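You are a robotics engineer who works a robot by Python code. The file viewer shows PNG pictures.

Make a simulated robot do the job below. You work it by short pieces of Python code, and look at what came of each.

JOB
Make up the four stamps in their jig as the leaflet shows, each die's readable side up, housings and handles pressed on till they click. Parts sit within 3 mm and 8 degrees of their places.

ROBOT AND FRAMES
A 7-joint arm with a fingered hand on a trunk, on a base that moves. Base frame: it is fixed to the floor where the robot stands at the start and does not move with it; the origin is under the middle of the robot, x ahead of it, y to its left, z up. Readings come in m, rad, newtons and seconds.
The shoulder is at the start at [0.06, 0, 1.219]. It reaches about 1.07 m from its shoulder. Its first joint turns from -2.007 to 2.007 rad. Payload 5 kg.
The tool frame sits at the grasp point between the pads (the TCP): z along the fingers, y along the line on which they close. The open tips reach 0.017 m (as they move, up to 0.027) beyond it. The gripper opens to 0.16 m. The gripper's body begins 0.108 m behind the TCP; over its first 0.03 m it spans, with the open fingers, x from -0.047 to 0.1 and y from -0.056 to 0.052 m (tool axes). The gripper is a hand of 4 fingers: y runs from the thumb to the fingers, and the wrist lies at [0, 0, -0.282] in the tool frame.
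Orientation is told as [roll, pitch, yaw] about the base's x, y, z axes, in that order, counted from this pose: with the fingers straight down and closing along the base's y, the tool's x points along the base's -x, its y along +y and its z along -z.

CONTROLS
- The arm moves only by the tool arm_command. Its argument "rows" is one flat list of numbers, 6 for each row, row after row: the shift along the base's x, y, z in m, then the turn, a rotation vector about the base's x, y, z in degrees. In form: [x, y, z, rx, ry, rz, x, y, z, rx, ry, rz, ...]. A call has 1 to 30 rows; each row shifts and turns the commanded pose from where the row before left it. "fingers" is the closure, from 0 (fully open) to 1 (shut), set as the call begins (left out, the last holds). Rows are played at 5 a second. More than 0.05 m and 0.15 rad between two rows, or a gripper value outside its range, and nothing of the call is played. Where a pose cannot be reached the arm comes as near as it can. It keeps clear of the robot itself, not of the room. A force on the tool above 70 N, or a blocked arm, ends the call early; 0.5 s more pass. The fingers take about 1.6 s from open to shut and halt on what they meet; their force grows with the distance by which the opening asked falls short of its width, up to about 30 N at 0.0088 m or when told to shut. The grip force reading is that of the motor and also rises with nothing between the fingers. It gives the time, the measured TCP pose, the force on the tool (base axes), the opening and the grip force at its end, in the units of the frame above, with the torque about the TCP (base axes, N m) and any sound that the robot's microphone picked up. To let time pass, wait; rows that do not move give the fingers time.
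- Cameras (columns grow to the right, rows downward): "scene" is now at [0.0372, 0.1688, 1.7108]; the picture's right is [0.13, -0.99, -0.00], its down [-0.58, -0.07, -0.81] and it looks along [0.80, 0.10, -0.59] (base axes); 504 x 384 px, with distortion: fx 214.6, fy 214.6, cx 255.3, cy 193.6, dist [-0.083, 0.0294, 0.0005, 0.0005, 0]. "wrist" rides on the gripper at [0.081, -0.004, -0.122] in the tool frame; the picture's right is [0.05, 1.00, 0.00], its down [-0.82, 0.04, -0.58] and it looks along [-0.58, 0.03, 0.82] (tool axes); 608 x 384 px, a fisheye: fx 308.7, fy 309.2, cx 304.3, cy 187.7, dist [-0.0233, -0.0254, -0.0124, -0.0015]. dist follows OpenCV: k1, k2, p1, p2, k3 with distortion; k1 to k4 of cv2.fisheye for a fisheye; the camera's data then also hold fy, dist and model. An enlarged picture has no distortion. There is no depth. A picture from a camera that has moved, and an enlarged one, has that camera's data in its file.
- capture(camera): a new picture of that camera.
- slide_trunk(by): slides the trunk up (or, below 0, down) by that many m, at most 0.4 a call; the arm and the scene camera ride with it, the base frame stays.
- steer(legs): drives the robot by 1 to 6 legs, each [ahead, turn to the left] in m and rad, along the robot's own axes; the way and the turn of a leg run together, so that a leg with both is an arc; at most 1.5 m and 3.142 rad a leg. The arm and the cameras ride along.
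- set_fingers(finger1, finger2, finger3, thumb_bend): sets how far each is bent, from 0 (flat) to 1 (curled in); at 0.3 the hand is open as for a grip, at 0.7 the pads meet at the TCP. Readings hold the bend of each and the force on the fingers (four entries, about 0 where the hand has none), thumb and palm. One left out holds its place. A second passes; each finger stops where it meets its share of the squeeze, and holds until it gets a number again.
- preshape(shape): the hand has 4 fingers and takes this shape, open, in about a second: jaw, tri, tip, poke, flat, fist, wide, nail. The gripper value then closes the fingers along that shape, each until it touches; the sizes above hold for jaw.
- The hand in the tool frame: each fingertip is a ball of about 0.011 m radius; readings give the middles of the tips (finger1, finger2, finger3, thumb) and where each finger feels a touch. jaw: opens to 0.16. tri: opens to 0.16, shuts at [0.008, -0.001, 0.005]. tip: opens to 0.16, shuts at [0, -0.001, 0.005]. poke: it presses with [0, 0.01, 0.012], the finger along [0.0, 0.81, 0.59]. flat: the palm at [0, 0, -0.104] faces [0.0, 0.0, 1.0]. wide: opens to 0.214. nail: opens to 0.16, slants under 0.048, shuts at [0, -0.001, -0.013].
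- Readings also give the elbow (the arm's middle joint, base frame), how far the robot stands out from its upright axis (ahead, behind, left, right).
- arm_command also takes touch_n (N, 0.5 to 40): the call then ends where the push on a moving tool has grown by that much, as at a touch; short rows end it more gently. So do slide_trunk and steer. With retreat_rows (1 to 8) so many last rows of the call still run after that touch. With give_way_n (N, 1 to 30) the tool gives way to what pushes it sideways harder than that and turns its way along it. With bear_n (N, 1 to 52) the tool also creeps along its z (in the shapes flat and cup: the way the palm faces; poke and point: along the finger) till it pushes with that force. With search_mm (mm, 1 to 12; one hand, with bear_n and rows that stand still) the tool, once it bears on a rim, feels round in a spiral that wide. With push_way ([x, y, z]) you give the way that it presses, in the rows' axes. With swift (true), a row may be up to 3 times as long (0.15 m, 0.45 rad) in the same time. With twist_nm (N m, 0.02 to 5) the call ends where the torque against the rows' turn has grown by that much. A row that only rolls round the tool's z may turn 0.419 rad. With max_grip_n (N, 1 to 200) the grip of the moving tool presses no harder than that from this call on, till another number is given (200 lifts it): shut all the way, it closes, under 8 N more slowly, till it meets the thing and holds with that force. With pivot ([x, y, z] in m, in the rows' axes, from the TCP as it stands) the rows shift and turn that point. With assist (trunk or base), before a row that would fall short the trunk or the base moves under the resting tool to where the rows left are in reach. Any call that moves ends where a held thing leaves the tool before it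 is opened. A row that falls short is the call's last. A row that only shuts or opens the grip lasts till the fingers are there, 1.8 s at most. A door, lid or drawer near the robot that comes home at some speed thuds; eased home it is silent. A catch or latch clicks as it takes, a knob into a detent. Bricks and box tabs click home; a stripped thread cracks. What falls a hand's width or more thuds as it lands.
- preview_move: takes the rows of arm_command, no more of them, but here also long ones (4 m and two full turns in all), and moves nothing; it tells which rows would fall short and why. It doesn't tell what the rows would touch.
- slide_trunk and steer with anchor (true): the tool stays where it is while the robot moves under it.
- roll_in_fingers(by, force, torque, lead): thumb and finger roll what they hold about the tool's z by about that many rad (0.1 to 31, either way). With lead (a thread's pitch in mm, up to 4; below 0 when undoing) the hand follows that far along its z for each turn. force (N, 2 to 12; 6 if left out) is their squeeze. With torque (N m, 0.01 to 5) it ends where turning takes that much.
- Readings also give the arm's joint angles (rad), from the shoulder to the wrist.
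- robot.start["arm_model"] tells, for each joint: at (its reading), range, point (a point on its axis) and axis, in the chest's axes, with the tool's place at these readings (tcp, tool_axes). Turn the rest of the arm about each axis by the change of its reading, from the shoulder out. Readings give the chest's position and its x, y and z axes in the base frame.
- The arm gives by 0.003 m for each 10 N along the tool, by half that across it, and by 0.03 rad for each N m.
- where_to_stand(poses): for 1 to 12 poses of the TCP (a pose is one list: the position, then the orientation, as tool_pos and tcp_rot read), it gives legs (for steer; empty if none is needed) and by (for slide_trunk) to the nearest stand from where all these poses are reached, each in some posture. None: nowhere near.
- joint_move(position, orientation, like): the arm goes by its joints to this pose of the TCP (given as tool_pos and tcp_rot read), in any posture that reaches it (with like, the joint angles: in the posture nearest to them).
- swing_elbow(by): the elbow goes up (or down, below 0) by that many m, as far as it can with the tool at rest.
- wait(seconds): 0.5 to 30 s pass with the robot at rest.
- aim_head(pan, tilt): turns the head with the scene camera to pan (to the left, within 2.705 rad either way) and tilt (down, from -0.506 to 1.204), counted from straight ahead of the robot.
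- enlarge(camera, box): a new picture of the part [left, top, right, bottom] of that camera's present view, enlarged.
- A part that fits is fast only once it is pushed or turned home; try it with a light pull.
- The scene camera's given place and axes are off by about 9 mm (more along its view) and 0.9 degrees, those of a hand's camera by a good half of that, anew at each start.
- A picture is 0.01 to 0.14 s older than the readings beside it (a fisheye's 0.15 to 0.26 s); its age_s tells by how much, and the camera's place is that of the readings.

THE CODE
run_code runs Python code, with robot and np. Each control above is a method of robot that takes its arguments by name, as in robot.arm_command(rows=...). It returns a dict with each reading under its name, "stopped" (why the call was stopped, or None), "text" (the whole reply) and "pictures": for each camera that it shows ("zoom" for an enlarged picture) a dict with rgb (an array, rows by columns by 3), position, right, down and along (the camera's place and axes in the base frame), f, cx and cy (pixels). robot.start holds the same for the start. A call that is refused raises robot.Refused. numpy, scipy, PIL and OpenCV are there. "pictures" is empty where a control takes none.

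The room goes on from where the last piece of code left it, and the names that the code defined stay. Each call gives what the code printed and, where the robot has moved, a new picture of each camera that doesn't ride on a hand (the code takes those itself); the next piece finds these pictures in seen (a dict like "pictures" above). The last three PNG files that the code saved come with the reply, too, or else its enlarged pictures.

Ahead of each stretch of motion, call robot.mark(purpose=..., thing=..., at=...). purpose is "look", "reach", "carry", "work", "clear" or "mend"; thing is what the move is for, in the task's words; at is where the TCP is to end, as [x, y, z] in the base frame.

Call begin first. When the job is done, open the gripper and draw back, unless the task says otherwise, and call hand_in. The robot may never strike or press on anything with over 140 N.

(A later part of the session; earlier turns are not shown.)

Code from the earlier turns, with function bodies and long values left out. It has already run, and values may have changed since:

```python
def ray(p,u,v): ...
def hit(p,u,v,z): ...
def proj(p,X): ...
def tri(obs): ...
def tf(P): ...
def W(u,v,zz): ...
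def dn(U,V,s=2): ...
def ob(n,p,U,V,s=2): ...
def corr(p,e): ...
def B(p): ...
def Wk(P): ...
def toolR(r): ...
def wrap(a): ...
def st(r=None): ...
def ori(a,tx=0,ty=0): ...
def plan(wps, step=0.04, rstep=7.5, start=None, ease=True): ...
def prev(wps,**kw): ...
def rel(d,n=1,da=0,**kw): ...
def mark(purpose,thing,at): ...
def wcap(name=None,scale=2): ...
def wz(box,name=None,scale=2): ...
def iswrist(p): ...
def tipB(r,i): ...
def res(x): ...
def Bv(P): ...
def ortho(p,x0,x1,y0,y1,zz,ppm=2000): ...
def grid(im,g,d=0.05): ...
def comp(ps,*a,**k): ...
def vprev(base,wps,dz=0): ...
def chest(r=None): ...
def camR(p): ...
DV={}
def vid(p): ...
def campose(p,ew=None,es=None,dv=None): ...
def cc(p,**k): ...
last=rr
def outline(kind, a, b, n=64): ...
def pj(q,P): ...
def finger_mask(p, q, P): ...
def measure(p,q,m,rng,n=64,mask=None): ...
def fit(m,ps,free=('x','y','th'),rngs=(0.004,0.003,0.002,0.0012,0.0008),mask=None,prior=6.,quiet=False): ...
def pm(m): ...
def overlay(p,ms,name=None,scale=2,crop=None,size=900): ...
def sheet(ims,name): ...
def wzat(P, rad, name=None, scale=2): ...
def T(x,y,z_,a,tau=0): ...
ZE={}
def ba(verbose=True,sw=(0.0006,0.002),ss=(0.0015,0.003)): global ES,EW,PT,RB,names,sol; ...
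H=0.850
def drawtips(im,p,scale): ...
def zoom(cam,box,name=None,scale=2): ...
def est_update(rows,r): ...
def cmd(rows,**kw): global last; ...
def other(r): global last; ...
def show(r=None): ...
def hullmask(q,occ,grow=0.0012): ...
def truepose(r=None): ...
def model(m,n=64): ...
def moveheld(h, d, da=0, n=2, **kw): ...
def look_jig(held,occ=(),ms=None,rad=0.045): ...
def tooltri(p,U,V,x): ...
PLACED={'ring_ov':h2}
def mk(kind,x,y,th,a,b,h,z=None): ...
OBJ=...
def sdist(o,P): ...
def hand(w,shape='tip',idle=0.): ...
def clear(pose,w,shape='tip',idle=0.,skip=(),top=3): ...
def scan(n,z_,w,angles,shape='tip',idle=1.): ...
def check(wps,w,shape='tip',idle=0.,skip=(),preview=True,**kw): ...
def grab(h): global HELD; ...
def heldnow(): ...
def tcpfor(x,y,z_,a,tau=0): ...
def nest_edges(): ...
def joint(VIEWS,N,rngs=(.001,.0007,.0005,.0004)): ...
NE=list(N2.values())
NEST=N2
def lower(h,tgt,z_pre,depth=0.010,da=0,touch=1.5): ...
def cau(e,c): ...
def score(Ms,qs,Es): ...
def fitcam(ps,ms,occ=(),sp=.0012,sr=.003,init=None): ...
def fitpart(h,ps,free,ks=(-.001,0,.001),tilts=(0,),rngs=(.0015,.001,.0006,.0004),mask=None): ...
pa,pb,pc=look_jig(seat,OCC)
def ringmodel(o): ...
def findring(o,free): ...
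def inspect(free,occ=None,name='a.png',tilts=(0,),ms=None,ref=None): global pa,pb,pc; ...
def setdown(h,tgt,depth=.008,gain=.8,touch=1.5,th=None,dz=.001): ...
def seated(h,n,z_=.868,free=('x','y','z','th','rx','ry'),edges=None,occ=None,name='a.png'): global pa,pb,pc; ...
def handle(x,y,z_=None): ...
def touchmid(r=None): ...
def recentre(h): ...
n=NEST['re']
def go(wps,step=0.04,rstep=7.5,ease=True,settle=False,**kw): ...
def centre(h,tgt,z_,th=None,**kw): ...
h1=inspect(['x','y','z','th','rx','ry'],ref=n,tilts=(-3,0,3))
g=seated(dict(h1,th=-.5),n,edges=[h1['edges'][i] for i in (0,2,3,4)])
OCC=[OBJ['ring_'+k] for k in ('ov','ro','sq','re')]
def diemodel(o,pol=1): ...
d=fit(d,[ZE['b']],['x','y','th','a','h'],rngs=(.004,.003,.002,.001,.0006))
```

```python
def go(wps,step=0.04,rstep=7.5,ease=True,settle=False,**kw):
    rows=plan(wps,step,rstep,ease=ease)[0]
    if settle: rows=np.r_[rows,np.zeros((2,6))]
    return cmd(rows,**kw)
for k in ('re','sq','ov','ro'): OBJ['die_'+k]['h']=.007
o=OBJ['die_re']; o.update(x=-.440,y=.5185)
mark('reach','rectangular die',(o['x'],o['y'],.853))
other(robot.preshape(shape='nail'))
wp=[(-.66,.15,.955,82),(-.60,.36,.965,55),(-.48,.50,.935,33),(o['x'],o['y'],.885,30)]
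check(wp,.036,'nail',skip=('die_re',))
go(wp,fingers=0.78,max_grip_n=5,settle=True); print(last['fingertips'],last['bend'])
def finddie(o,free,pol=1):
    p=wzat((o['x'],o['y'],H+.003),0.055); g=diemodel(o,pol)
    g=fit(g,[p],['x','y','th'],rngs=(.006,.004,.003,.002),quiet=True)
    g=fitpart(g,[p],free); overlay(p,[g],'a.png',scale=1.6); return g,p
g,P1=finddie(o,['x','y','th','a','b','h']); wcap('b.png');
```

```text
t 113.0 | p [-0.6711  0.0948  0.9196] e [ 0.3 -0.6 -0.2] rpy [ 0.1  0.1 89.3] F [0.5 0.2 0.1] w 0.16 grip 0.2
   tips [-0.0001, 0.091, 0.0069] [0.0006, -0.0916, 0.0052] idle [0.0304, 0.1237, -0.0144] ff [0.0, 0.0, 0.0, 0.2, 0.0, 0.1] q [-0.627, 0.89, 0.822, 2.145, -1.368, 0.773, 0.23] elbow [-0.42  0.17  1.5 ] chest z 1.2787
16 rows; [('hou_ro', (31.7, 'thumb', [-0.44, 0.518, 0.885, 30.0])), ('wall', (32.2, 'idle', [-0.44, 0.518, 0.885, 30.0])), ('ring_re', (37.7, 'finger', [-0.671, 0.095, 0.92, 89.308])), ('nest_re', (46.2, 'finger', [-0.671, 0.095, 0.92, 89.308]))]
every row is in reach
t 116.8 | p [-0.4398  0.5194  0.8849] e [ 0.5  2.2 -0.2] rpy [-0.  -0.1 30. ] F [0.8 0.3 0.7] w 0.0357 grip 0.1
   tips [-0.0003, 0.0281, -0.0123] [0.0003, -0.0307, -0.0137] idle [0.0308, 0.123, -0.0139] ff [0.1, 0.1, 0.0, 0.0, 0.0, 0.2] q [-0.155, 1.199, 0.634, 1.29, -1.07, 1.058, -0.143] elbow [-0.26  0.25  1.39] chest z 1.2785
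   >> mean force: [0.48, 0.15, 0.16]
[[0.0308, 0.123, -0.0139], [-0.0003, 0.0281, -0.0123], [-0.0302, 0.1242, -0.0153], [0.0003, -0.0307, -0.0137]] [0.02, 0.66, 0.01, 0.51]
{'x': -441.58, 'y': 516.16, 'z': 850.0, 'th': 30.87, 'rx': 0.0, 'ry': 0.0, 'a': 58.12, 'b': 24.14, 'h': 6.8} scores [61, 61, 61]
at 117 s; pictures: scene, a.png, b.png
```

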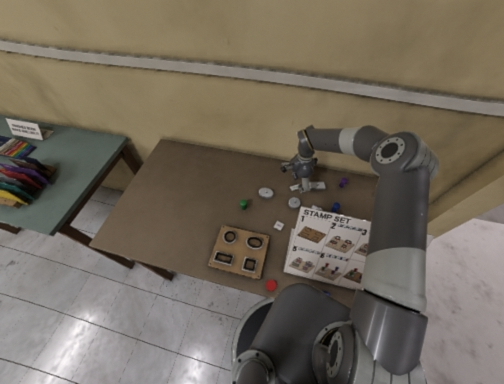

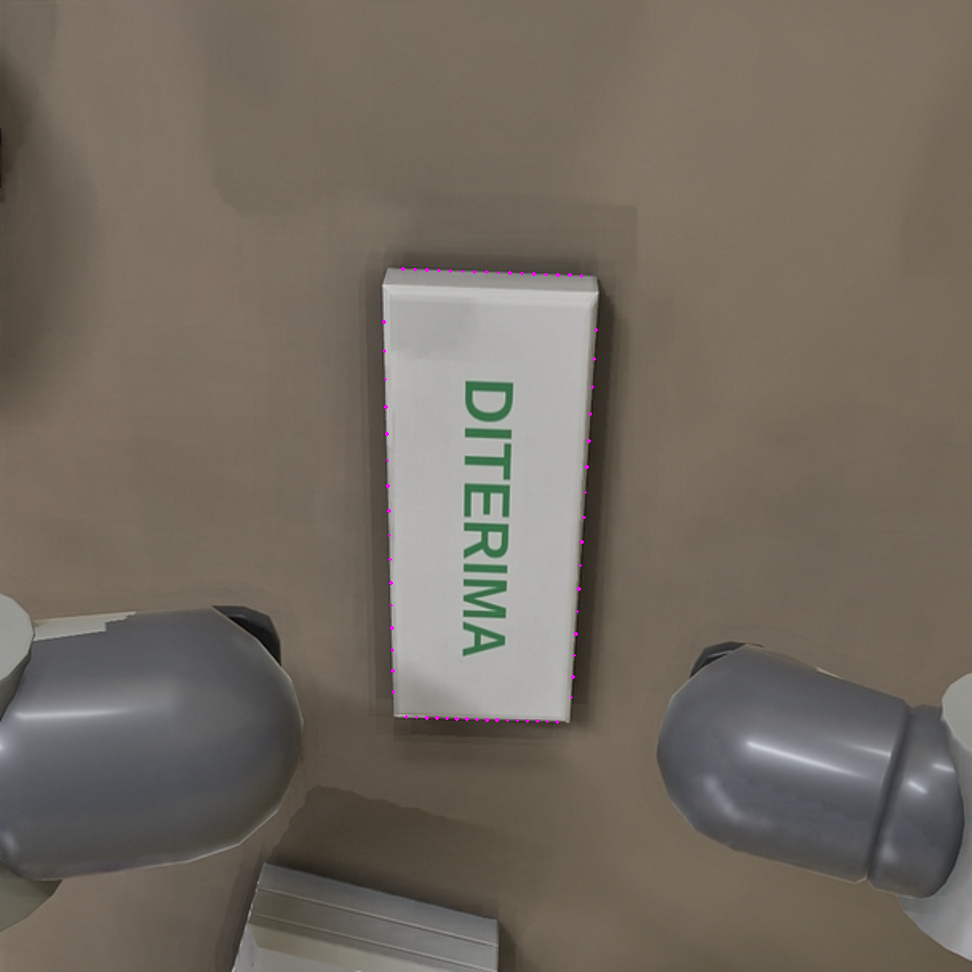

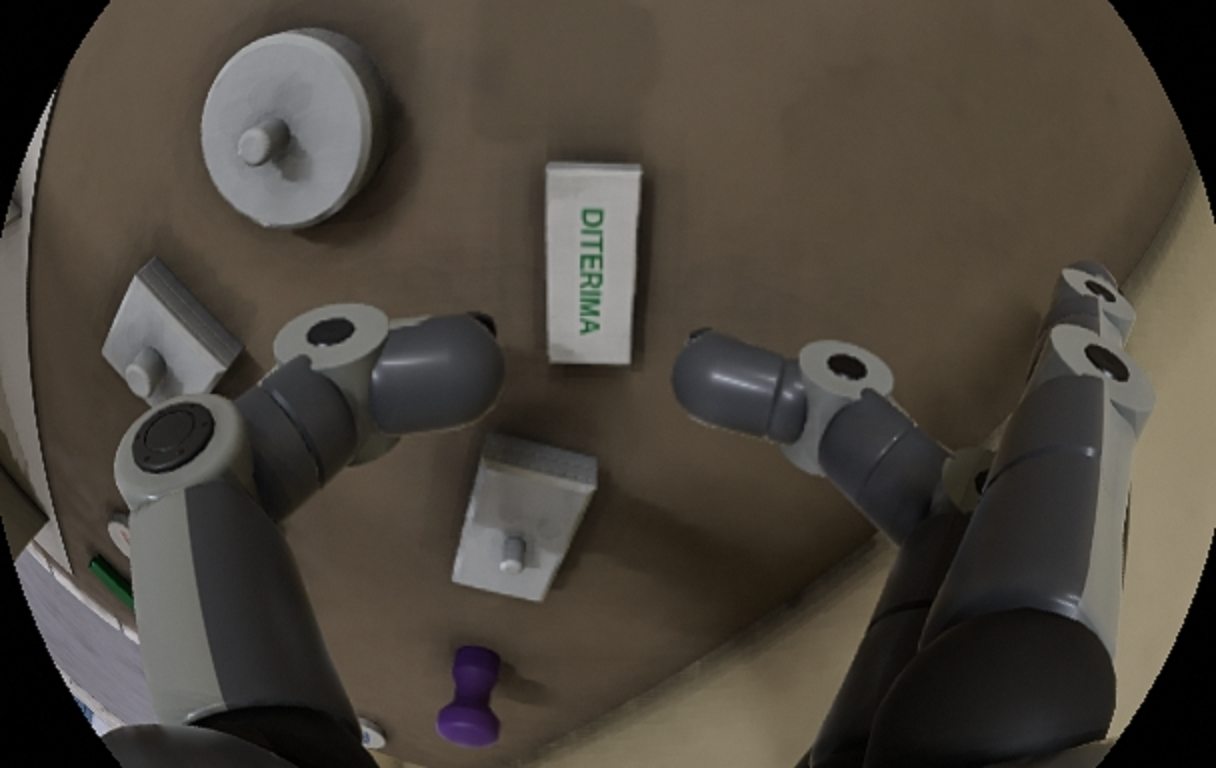

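```python
ZJ2=zoom('scene',[198,218,282,282],'b.png')
x,y=g['x'],g['y']
rows=np.r_[plan([(x,y,.862,30.9)],step=.008)[0],[[0,0,-.0015,0,0,0]]*10]
cmd(rows,touch_n=2.5)
p=wzat((x,y,H+.003),0.05); g2=fitpart(g,[p],['x','y','z','th'],rngs=(.003,.002,.001,.0006)); overlay(p,[g2],'a.png',scale=1.5);
```

```text
t 120.5 | p [-0.4412  0.5183  0.848 ] e [0.4 2.3 1. ] rpy [-0.1 -0.3 30.6] F [0.5 0.9 1.1] w 0.0348 grip 0.1
   tips [-0.0003, 0.0281, -0.0123] [0.0, -0.0298, -0.0137] idle [0.0308, 0.123, -0.0139] ff [0.0, 1.7, 0.0, 0.0, 0.0, 0.0] q [-0.176, 1.258, 0.609, 1.265, -1.077, 1.009, -0.126] elbow [-0.27  0.25  1.37] chest z 1.2785
   >> touch: [-, [0.0031, 0.0218, -0.0015], -, -]
   >> stopped in row 14: the force on the tool changed by as much as was asked; the commanded pose now lies on the row's line, as far along as the tool got
{'x': -440.34, 'y': 518.46, 'z': 850.08, 'th': 30.89, 'rx': 0.0, 'ry': 0.0} scores [61, 61, 61]
at 120 s; pictures: scene, b.png, a.png
```

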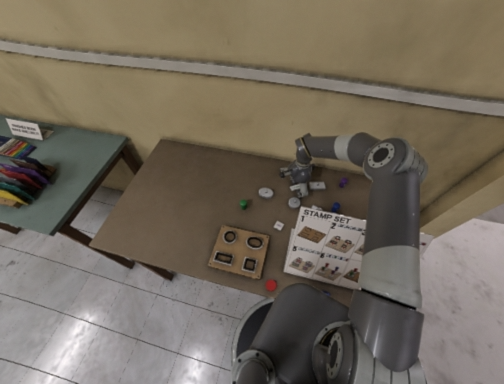

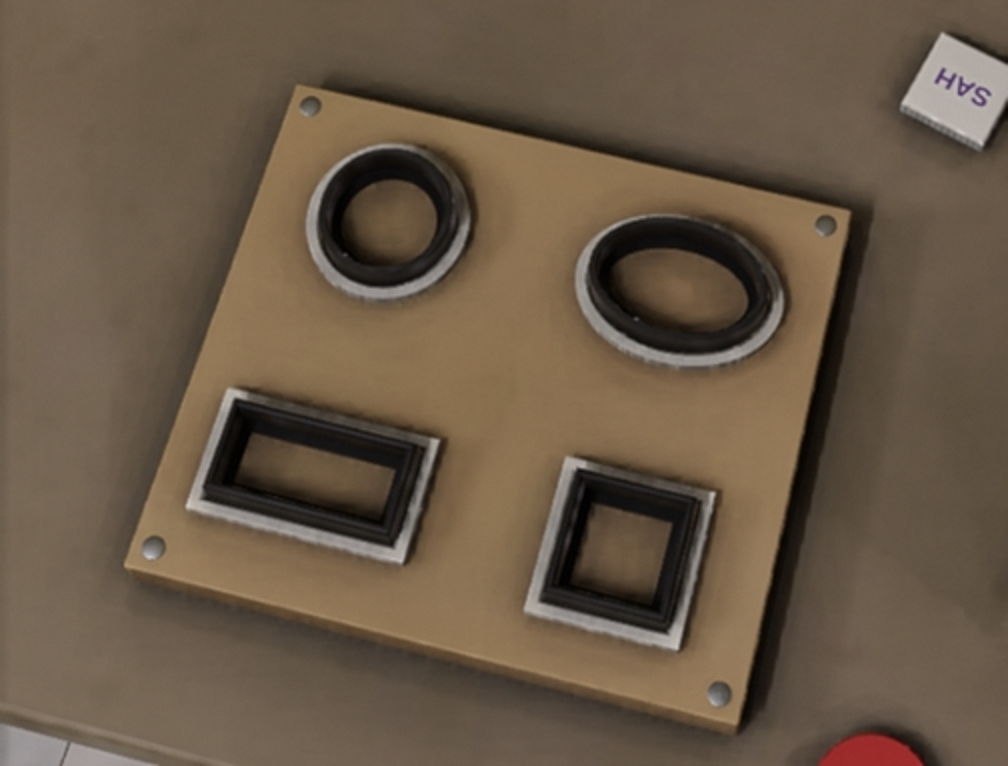

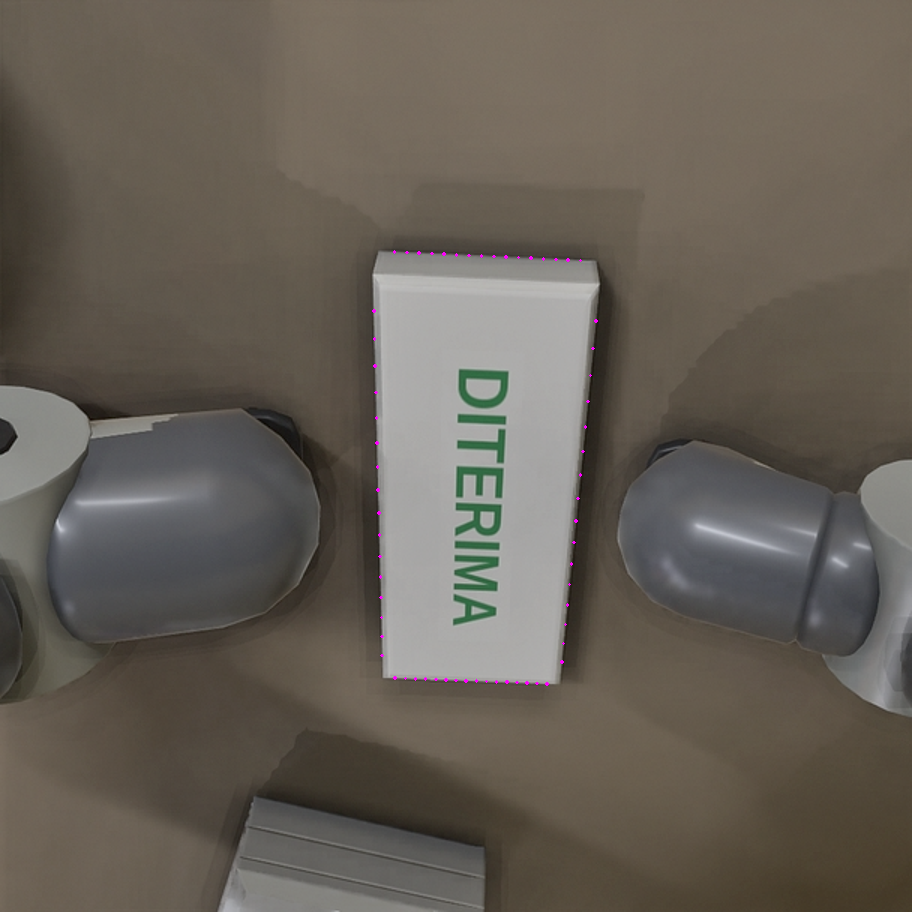

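```python
cmd([[0]*6],fingers=1.0,max_grip_n=5); print(last['fingertips'],last['bend'])
p=wzat((x,y,H+.003),0.05); g2=fitpart(g2,[p],['x','y','z','th'],rngs=(.004,.003,.002,.001,.0006)); overlay(p,[g2],'a.png',scale=1.5);
```

```text
t 121.6 | p [-0.4414  0.5178  0.8486] e [-0.3 -1.1  1.2] rpy [-0.1 -0.3 30.6] F [-0.6 -0.1 -0.3] w 0.0194 grip 4.9
   tips [-0.0006, 0.0185, -0.0116] [-0.0006, -0.0239, -0.0137] idle [0.0296, 0.1217, -0.0123] ff [0.0, 1.4, 0.1, 0.1, 1.5, 0.0] q [-0.175, 1.257, 0.609, 1.269, -1.077, 1.009, -0.124] elbow [-0.27  0.25  1.37] chest z 1.2785
   >> mean force: [-0.24, -0.23, 0.91]
   >> touch: [-, [0.0002, 0.0092, -0.0077], -, [-0.0001, -0.0135, -0.0079]]
[[0.0296, 0.1217, -0.0123], [-0.0006, 0.0185, -0.0116], [-0.0294, 0.1247, -0.014], [-0.0006, -0.0239, -0.0137]] [0.03, 0.71, 0.02, 0.55]
{'x': -439.02, 'y': 516.22, 'z': 850.38, 'th': 30.1, 'rx': 0.0, 'ry': 0.0} scores [50, 50, 50]
at 122 s; pictures: scene, a.png
```

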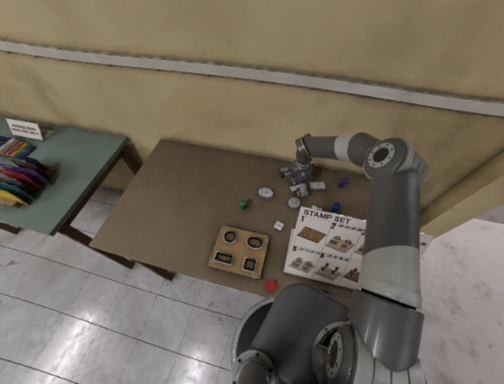

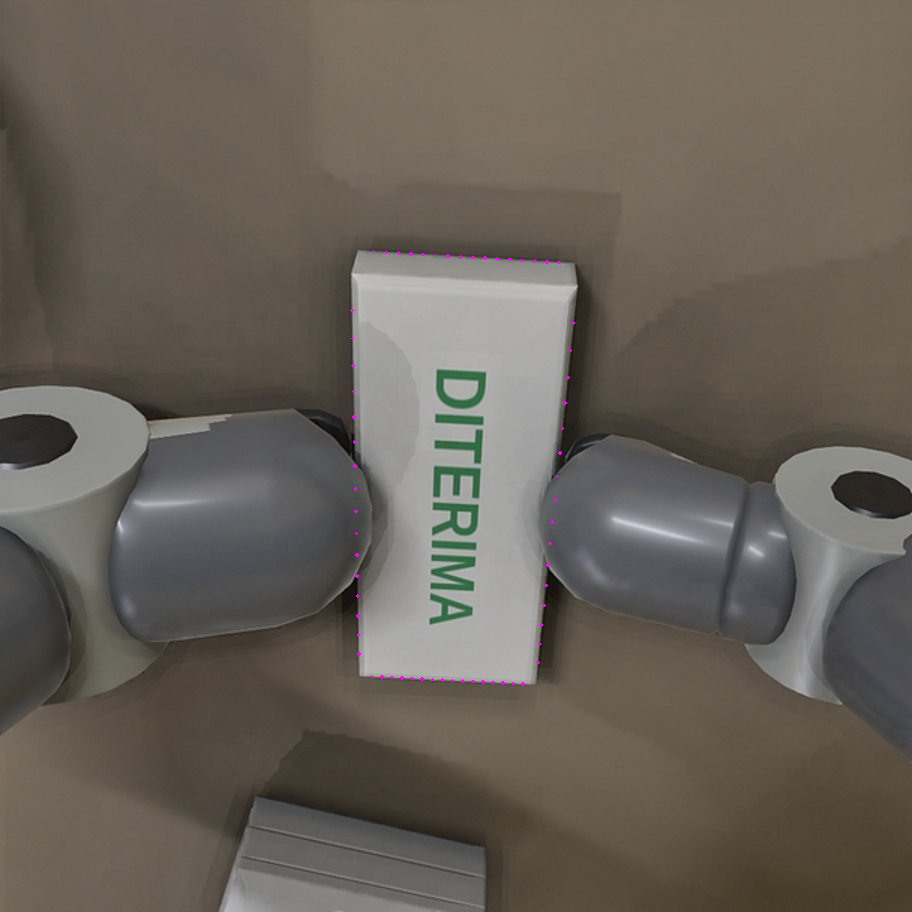

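```python
grab(g2); OBJ.pop('die_re'); n=PLACED['ring_re']
mark('carry','rectangular die',(n['x'],n['y'],.883))
cmd([[0]*6,[0,0,.004,0,0,0],[0,0,.008,0,0,0],[0,0,.008,0,0,0],[0,0,.008,0,0,0],[0,0,.008,0,0,0]]); print(last['fingertips'],last['bend'])
h=heldnow(); p=wzat((h['x'],h['y'],h['z']),0.05); g2=fitpart(h,[p],['x','y','z','th','rx','ry'],rngs=(.004,.003,.002,.001,.0006)); overlay(p,[g2],'a.png',scale=1.5); grab(g2)
```

```text
in hand [ 1.2335 -2.5589  1.7675] [ 0.1388  0.34   -0.5203]
t 123.2 | p [-0.4414  0.5168  0.8846] e [-0.1 -3.1 -0.1] rpy [-0.1 -0.2 30.7] F [ 0.5 -0.5  0.8] w 0.0167 grip 4.8
   tips [0.0001, 0.0181, -0.0121] [-0.0002, -0.0231, -0.0136] idle [0.0305, 0.1, 0.0021] ff [0.0, 4.0, 0.0, 0.0, 3.6, 0.1] q [-0.157, 1.189, 0.627, 1.312, -1.054, 1.037, -0.148] elbow [-0.26  0.24  1.39] chest z 1.2785
   >> touch: [-, [0.0006, 0.0105, -0.0082], -, [-0.0014, -0.0137, -0.0062]]
[[0.0305, 0.1, 0.0021], [0.0001, 0.0181, -0.0121], [-0.0294, 0.1012, 0.0024], [-0.0002, -0.0231, -0.0136]] [0.22, 0.71, 0.21, 0.55]
{'x': -437.93, 'y': 515.6, 'z': 883.83, 'th': 30.73, 'rx': 2.31, 'ry': -0.86} scores [44, 44, 44]
in hand [ 2.3799 -2.771  -0.7486] [ 1.595  -1.696  -0.0176]
at 123 s; pictures: scene, a.png
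```

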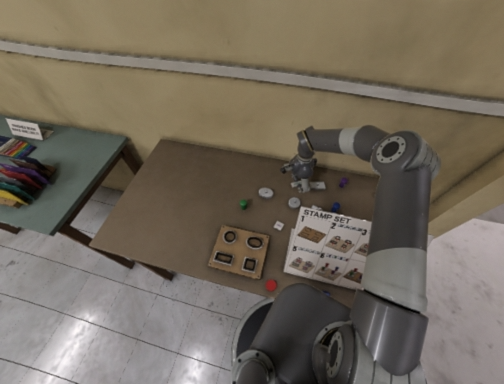

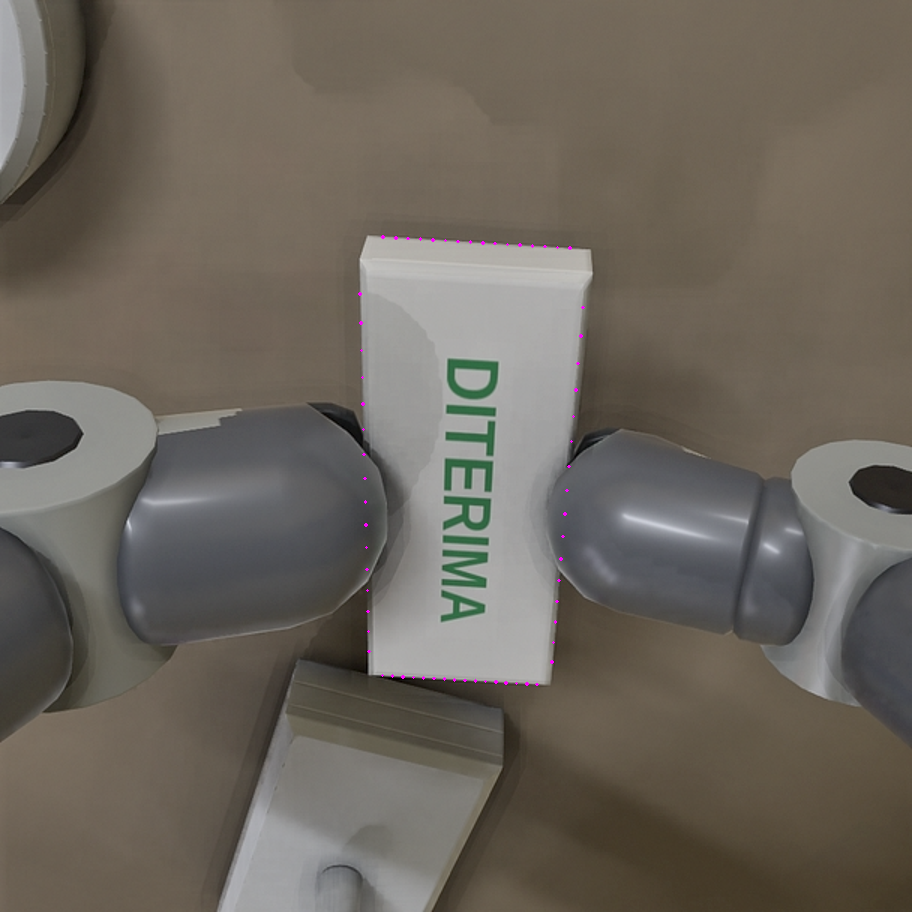

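```python
other(robot.set_fingers(finger1=0.0,finger3=0.0)); print(last['fingertips'],last['bend'])
h=heldnow(); p=wzat((h['x'],h['y'],h['z']),0.05); g2=fitpart(h,[p],['x','y','z','th','rx','ry'],rngs=(.004,.003,.002,.001,.0006)); overlay(p,[g2],'a.png',scale=1.5); grab(g2)
```

```text
t 124.2 | p [-0.4415  0.5163  0.8847] e [-0.4 -1.8  0.4] rpy [-0.  -0.2 30.8] F [0.1 0.3 0.1] w 0.1221 grip 4.2
   tips [0.0001, 0.0181, -0.0121] [-0.0002, -0.0231, -0.0136] idle [0.0298, 0.1103, -0.0038] ff [0.1, 4.0, 0.0, 0.0, 3.6, 0.1] q [-0.157, 1.189, 0.627, 1.311, -1.054, 1.038, -0.15] elbow [-0.26  0.24  1.39] chest z 1.2785
   >> mean force: [-0.17, -0.25, 0.15]
   >> touch: [-, [-0.0005, 0.0098, -0.0076], -, [-0.0005, -0.0141, -0.0075]]
[[0.0298, 0.1103, -0.0038], [0.0001, 0.0181, -0.0121], [-0.0302, 0.111, -0.0045], [-0.0002, -0.0231, -0.0136]] [0.14, 0.71, 0.14, 0.55]
{'x': -437.95, 'y': 515.21, 'z': 883.77, 'th': 30.84, 'rx': 2.41, 'ry': -0.91} scores [46, 46, 46]
in hand [ 2.4703 -2.7577 -0.9223] [ 1.6379 -1.8606  0.0341]
at 124 s; pictures: scene, a.png
```

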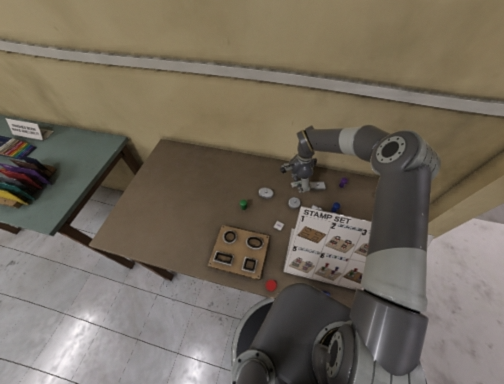

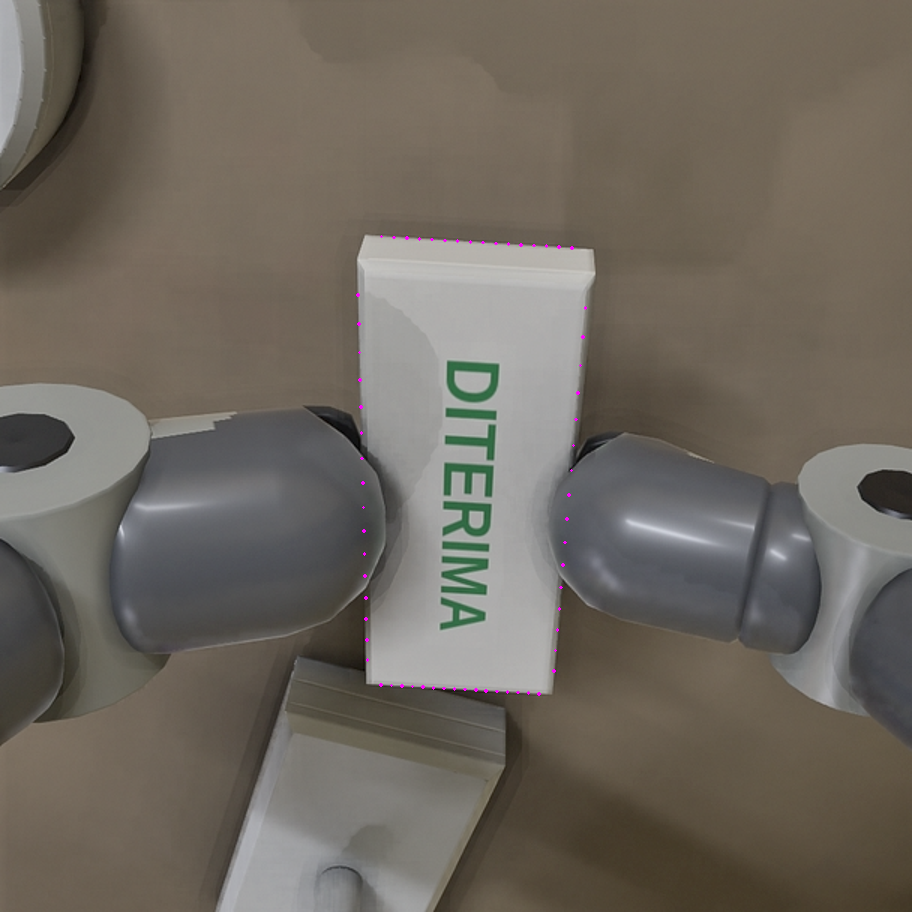

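```python
e=tcpfor(n['x'],n['y'],.893,-.7); p0,_=st()
wp=[(-.45,.508,.92,30),(-.58,.40,.95,18),(-.655,.22,.95,4),(e[0],e[1]+.012,.915,-.5),e]
check(wp,.024,'nail',idle=.3)
go(wp,settle=True); print(last['fingertips'])
def look_jig(held,occ=(),ms=None,rad=0.045):
    c=(held['x'],held['y'],held['z']+.004); pa=wz([130,0,480,130]); pb=wzat(c,0.13); pc=wzat(c,rad)
    fitcam([pa,pb,pc],ms or NE,[held]+list(occ)); return pa,pb,pc
def inspect2(free,ring,name='a.png',tilts=(0,),rfree=('x','y','th')):
    global pa,pb,pc
    h=heldnow(); pa,pb,pc=look_jig(h,OCC); h=fitpart(heldnow(),[pc],free,tilts=tilts,rngs=(.002,.0012,.0007,.0004))
    r_=fitpart(ring,[pc],list(rfree),mask=hullmask(cc(pc),[h],.0008),ks=(0,),rngs=(.001,.0007,.0004))
    overlay(pc,[h,r_],name,scale=1.8); return h,r_
ring=dict(n,z=.868,rx=0.,ry=0.,hs=.0125)
h1,r1=inspect2(['x','y','z','th','rx','ry'],ring); overlay(pb,NE,'b.png',scale=1.5);
```

```text
16 rows; [('ring_re', (13.8, 'finger', [-0.678, 0.1, 0.894, -0.7])), ('ring_ro', (16.3, 'idle', [-0.678, 0.1, 0.894, -0.7])), ('nest_ro', (20.7, 'idle', [-0.678, 0.1, 0.894, -0.7])), ('nest_re', (20.7, 'finger', [-0.678, 0.1, 0.894, -0.7]))]
every row is in reach
t 126.3 | p [-0.5995  0.367   0.9495] e [ 78.6 267.   55.6] rpy [ 0.  -0.1 14.9] F [ 0.7  0.5 -0.7] w 0.1262 grip 0.0
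   tips [-0.0001, 0.0132, -0.014] [-0.0002, -0.0197, -0.0153] idle [0.0296, 0.1181, -0.0091] ff [0.0, 0.1, 0.1, 0.0, 0.0, 0.0] q [-0.394, 0.923, 0.648, 1.677, -0.986, 0.934, 0.574] elbow [-0.35  0.2   1.49] chest z 1.2778
   >> heard: thud
   >> stopped in row 9: the held thing left the tool; the commanded pose is now the measured one
[[0.0296, 0.1181, -0.0091], [-0.0001, 0.0132, -0.014], [-0.029, 0.1186, -0.0089], [-0.0002, -0.0197, -0.0153]]
cam dv mm [ 0.99  0.85 -0.4 ] mrad [ 0.8 -0.6  0.9] scores [12, 11, 10]
{'x': -594.49, 'y': 366.23, 'z': 948.18, 'th': 7.74, 'rx': 3.54, 'ry': -1.11} scores [9, 7, 5]
{'x': -675.74, 'y': 97.18, 'z': 868.0, 'th': -0.9, 'rx': 0.0, 'ry': 0.0} scores [0]
at 126 s; pictures: scene, a.png, b.png
```

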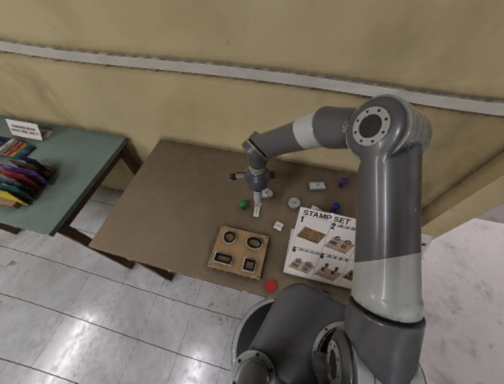

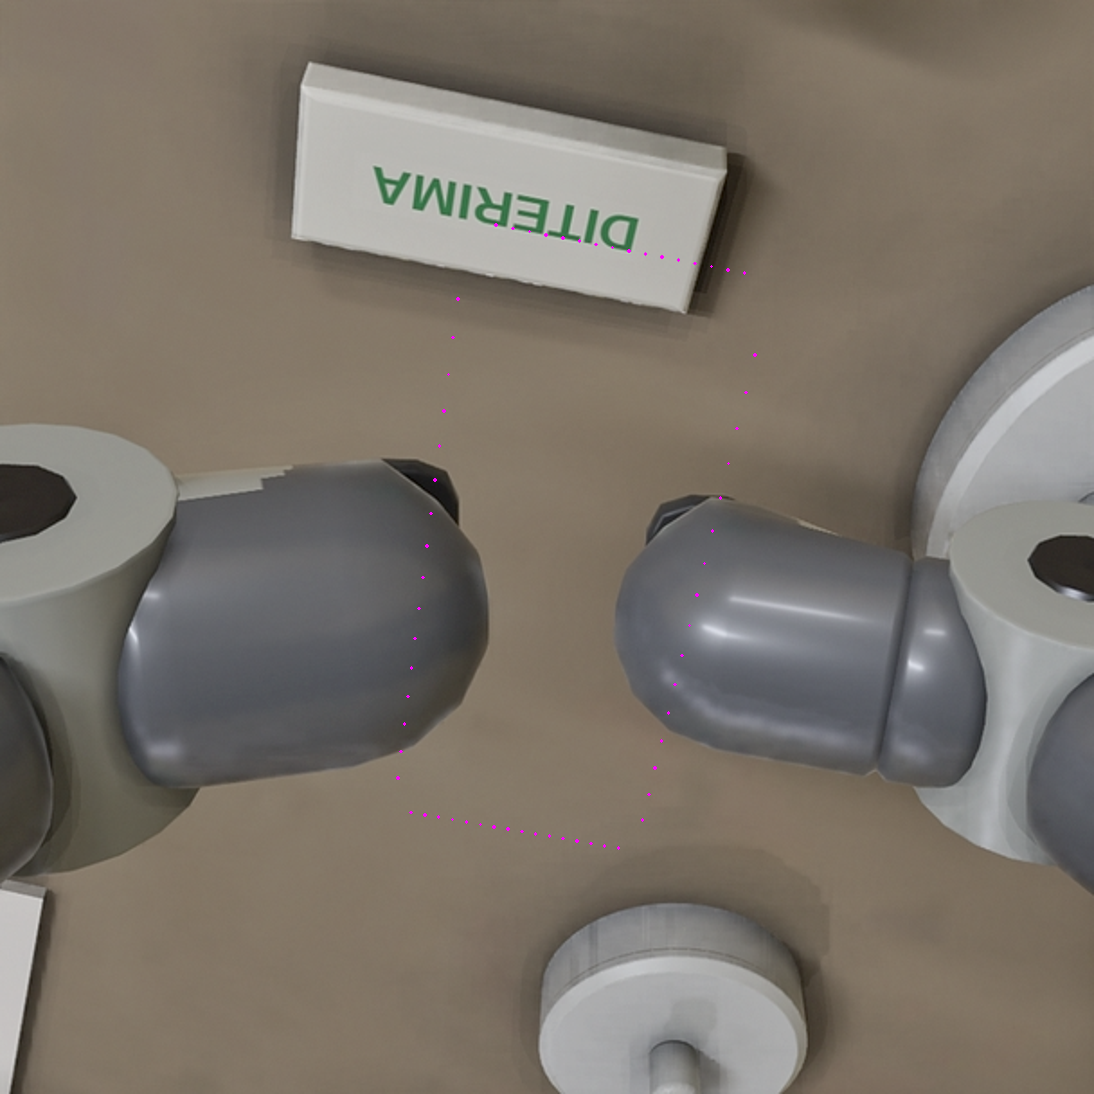

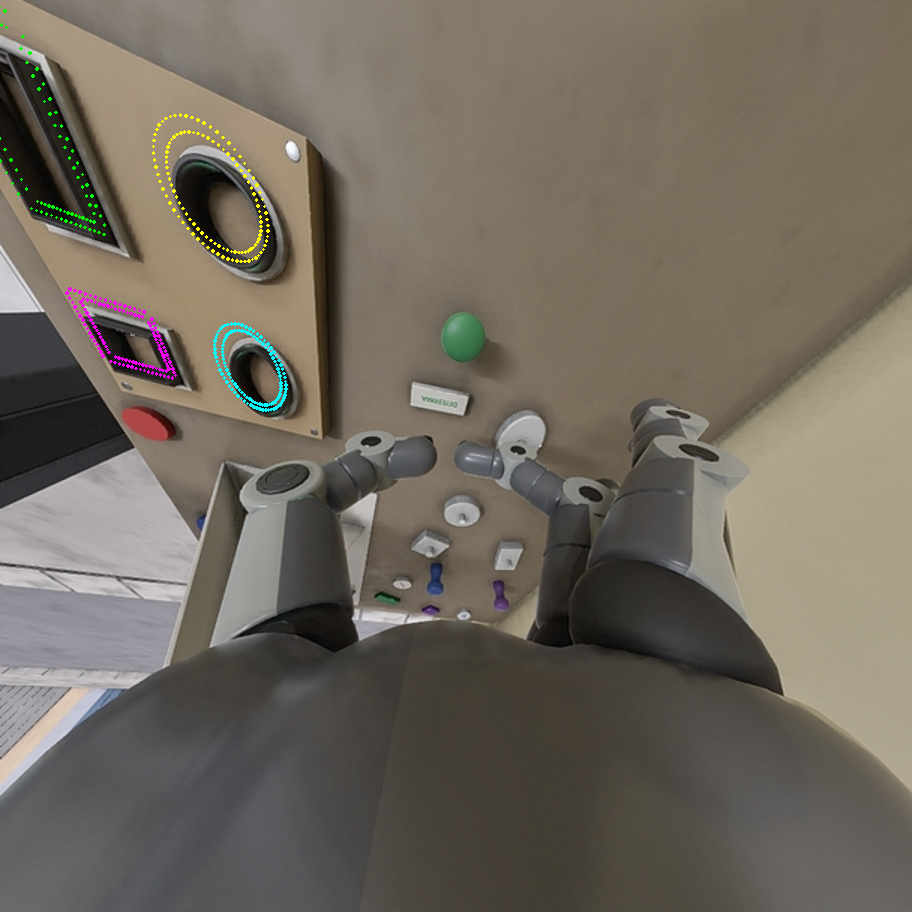

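```python
DV.pop(('w',last['time_s']),None)
other(robot.wait(seconds=0.5))
p=wz([220,60,390,230]); P7=p
ZG=zoom('scene',[215,180,299,244],'b.png')
P=Wk(hit(cc(pc),*dn(508,195,1.8),.857)); print(P)
d=diemodel(mk('r',P[0]-.004,P[1]-.008,-83,.0581,.0241,.0068))
overlay(p,[d],'a.png',scale=1.6)
```

```text
t 126.8 | p [-0.6002  0.3662  0.9509] e [-1.3 -1.6  2.7] rpy [ 0.1 -0.1 14.9] F [ 0.3 -0.   0. ] w 0.1327 grip 0.0
   tips [-0.0001, 0.0132, -0.014] [-0.0002, -0.0197, -0.0153] idle [0.0301, 0.1253, -0.0149] ff [0.0, 0.0, 0.1, 0.0, 0.0, 0.0] q [-0.394, 0.923, 0.648, 1.676, -0.986, 0.934, 0.572] elbow [-0.35  0.2   1.49] chest z 1.2772
   >> mean force: [0.34, -0.18, -0.32]
[-0.5915  0.3548  0.857 ]
at 127 s; pictures: scene, b.png, a.png
```

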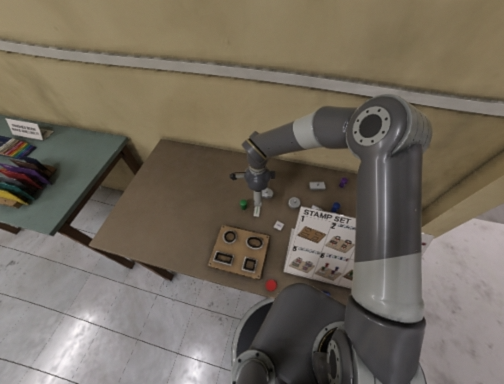

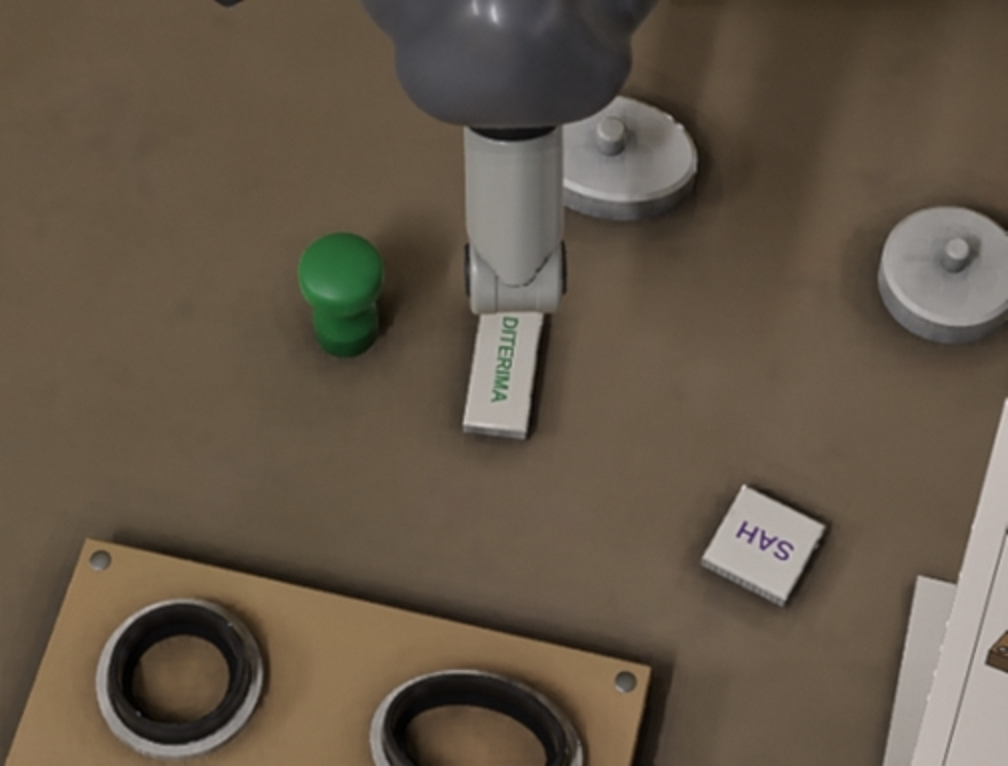

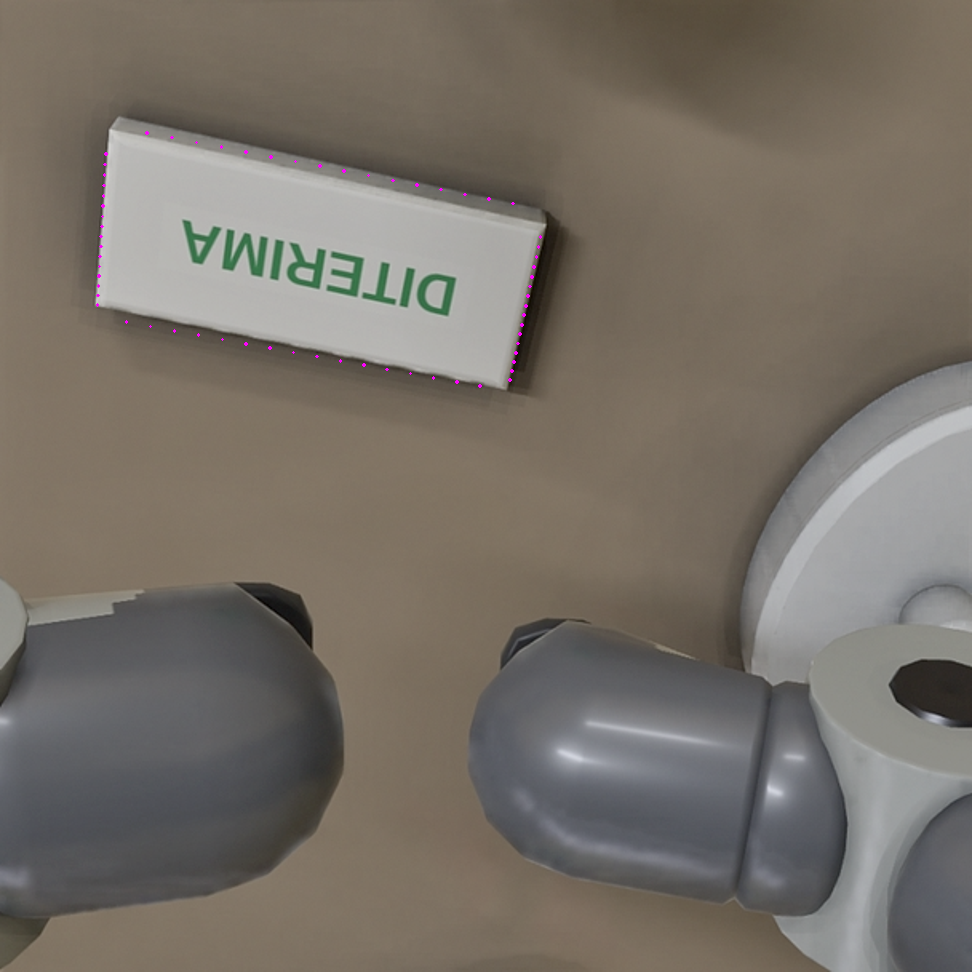

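```python
d=fitpart(d,[P7],['x','y','th'],rngs=(.003,.002,.001,.0006)); OBJ['die_re']=mk('r',d['x'],d['y'],d['th'],.058,.024,.007)
p=wz([240,0,420,110]); hg=fit(handle(-.661,.348),[p],['x','y'],rngs=(.004,.003,.002,.001)); overlay(p,[hg],'a.png',scale=1.2)
res_=[]
for x in np.arange(-.60,-.53,.005):
  for y in np.arange(.30,.39,.005):
    for dth in (0,):
      for da in (0,180):
        a=d['th']+dth+da; c=clear(T(x,y,.849,a,2),.032,'nail',0,skip=('die_re',),top=1)[0]
        res_.append((c[0],round(x,3),round(y,3),round(a),c[1:],round(np.hypot(x-d['x'],y-d['y'])*1e3)))
for lim in (25,35,45): 
    for da in (-90,90): print(lim,sorted([r_ for r_ in res_ if r_[-1]<=lim and r_[3]*da>0],reverse=True)[:2])
```

```text
{'x': -596.18, 'y': 346.79, 'z': 850.0, 'th': -84.48, 'rx': 0.0, 'ry': 0.0} scores [48, 48, 48]
{'x': -660.63, 'y': 350.2, 'z': 850.0, 'th': 0, 'a': 32.0, 'b': 0, 'h': 50.0, 'w1': 32.0, 'h1': 46.0, 'w2': 24.0, 'h2': 0.0, 'w3': 24.0, 'h3': 13.0, 'w4': 32.0, 'h4': 40.0, 'rx': 0.0, 'ry': 0.0, 'n': 26, 'med': 0.3}
25 [(-3.7, np.float64(-0.6), np.float64(0.325), -84, ('han_re', 'thumb'), 22), (-3.8, np.float64(-0.585), np.float64(0.325), -84, ('han_re', 'thumb'), 24)]
25 [(-2.9, np.float64(-0.6), np.float64(0.325), 96, ('han_re', 'idle'), 22), (-4.3, np.float64(-0.575), np.float64(0.36), 96, ('han_re', 'finger'), 25)]
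35 [(2.8, np.float64(-0.575), np.float64(0.32), -84, ('han_re', 'thumb'), 34), (2.8, np.float64(-0.585), np.float64(0.315), -84, ('die_sq', 'idle'), 34)]
35 [(-1.7, np.float64(-0.6), np.float64(0.315), 96, ('han_re', 'idle'), 32), (-1.8, np.float64(-0.57), np.float64(0.355), 96, ('han_re', 'idle'), 27)]
45 [(10.1, np.float64(-0.575), np.float64(0.31), -84, ('die_sq', 'idle'), 42), (8.4, np.float64(-0.57), np.float64(0.315), -84, ('leaf', 'idle'), 41)]
45 [(2.4, np.float64(-0.6), np.float64(0.305), 96, ('han_re', 'idle'), 42), (-0.0, np.float64(-0.6), np.float64(0.31), 96, ('han_re', 'idle'), 37)]
at 127 s; pictures: a.png
```

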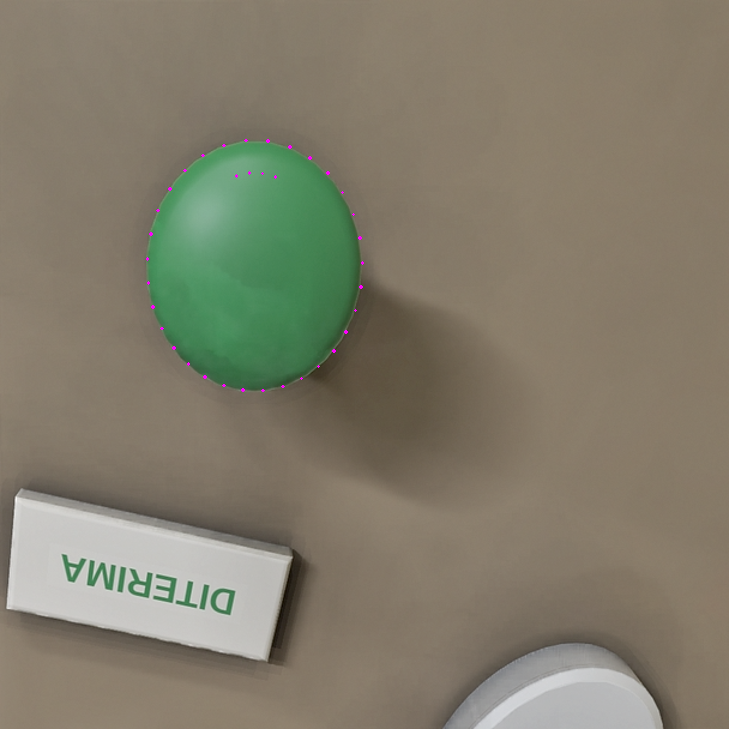

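```python
OBJ['han_re'].update(x=-.6606,y=.3502)
def thumbat(x,y,z_,a,tau,w=.032):
    t=T(0,0,0,a,tau); c=np.array([x,y,z_])-ori(*t[3:]).apply([0,-(w/2+.009),.0015]); return T(*c,a,tau)
for a in (-30,-45,-60):
  for tau in (6,8):
    s0=thumbat(d['x']+.001,d['y']-.008,.857,a,tau); s1=thumbat(-.574,.300,.857,a,tau)
    print(a,tau,[clear(np.array(s0)*(1-t)+np.array(s1)*t,.032,'nail',skip=('die_re',),top=1)[0] for t in (0,.5,1)])
print(clear(T(-.575,.308,.849,-84.5,2),.032,'nail',skip=('die_re',)),clear(T(-.575,.308,.849,-84.5,2),.024,'nail',.3,skip=('die_re',)))
```

```text
-30 6 [(12.5, 'hou_ov', 'idle'), (8.2, 'hou_ov', 'idle'), (9.9, 'hou_ro', 'idle')]
-30 8 [(15.9, 'hou_ov', 'idle'), (12.6, 'hou_ov', 'idle'), (14.7, 'hou_ro', 'idle')]
-45 6 [(7.1, 'hou_ro', 'idle'), (6.5, 'hou_ro', 'idle'), (11.2, 'hou_ro', 'idle')]
-45 8 [(12.3, 'hou_ro', 'idle'), (11.7, 'hou_ro', 'idle'), (15.9, 'hou_ro', 'idle')]
-60 6 [(8.5, 'han_re', 'thumb'), (8.0, 'hou_ro', 'idle'), (7.4, 'hou_ro', 'idle')]
-60 8 [(8.4, 'han_re', 'thumb'), (13.2, 'hou_ro', 'idle'), (12.6, 'hou_ro', 'idle')]
[(10.5, 'die_sq', 'idle'), (11.9, 'leaf', 'idle'), (15.9, 'han_re', 'thumb')] [(2.7, 'die_sq', 'idle'), (15.4, 'leaf', 'idle'), (15.9, 'han_re', 'thumb')]
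at 127 s; pictures: none, as the robot has not moved
```

```python
for k in ('ov','ro','re','sq'): o=OBJ['hou_'+k]; OBJ['peg_'+k]=mk('e',o['x'],o['y'],0,.012,0,.029)
s0=thumbat(d['x']+.0006,d['y']-.006,.866,-35,9)
wp=[T(s0[0],s0[1]+.003,.915,-25,7),s0]
check(wp,.032,'nail',skip=('die_re',))
mark('mend','rectangular die',s0); go(wp,fingers=0.80,step=.02)
cmd([[0,0,-.0015,0,0,0]]*9,touch_n=2)
p=wzat((d['x'],d['y'],.855),.06,'a.png',1.5)
```

```text
9 rows; [('hou_ov', (26.6, 'finger', [-0.581, 0.361, 0.868, -35.0])), ('han_re', (27.3, 'thumb', [-0.581, 0.361, 0.868, -35.0])), ('hou_ro', (32.3, 'idle', [-0.581, 0.361, 0.868, -35.0])), ('peg_ov', (32.8, 'idle', [-0.581, 0.361, 0.868, -35.0]))]
every row is in reach
t 129.3 | p [-0.5818  0.361   0.8687] e [-1.3 -0.7  0.8] rpy [  9.1  -0.  -34.8] F [-0.1  0.  -0.1] w 0.032 grip 0.0
   tips [0.0006, 0.0269, -0.0122] [-0.0003, -0.0289, -0.0143] idle [0.0296, 0.1244, -0.0141] ff [0.0, 0.0, 0.1, 0.0, 0.0, 0.0] q [-0.665, 0.96, 0.316, 1.737, -1.0, 0.649, 1.71] elbow [-0.42  0.19  1.47] chest z 1.2793
t 131.2 | p [-0.5821  0.3611  0.8625] e [-1.3  0.5  7.3] rpy [  9.1  -0.1 -34.7] F [-0.5  0.   0.2] w 0.0319 grip 0.1
   tips [0.0006, 0.0269, -0.0122] [-0.0003, -0.0289, -0.0143] idle [0.0296, 0.1244, -0.0141] ff [0.0, 0.0, 0.0, 0.0, 0.6, 0.0] q [-0.674, 0.976, 0.307, 1.73, -1.004, 0.637, 1.721] elbow [-0.43  0.19  1.47] chest z 1.2793
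   >> touch: [-, -, -, [0.0001, -0.0307, -0.0022]]
   >> stopped in row 7: the force on the tool changed by as much as was asked; the commanded pose now lies on the row's line, as far along as the tool got
at 131 s; pictures: scene, a.png
```

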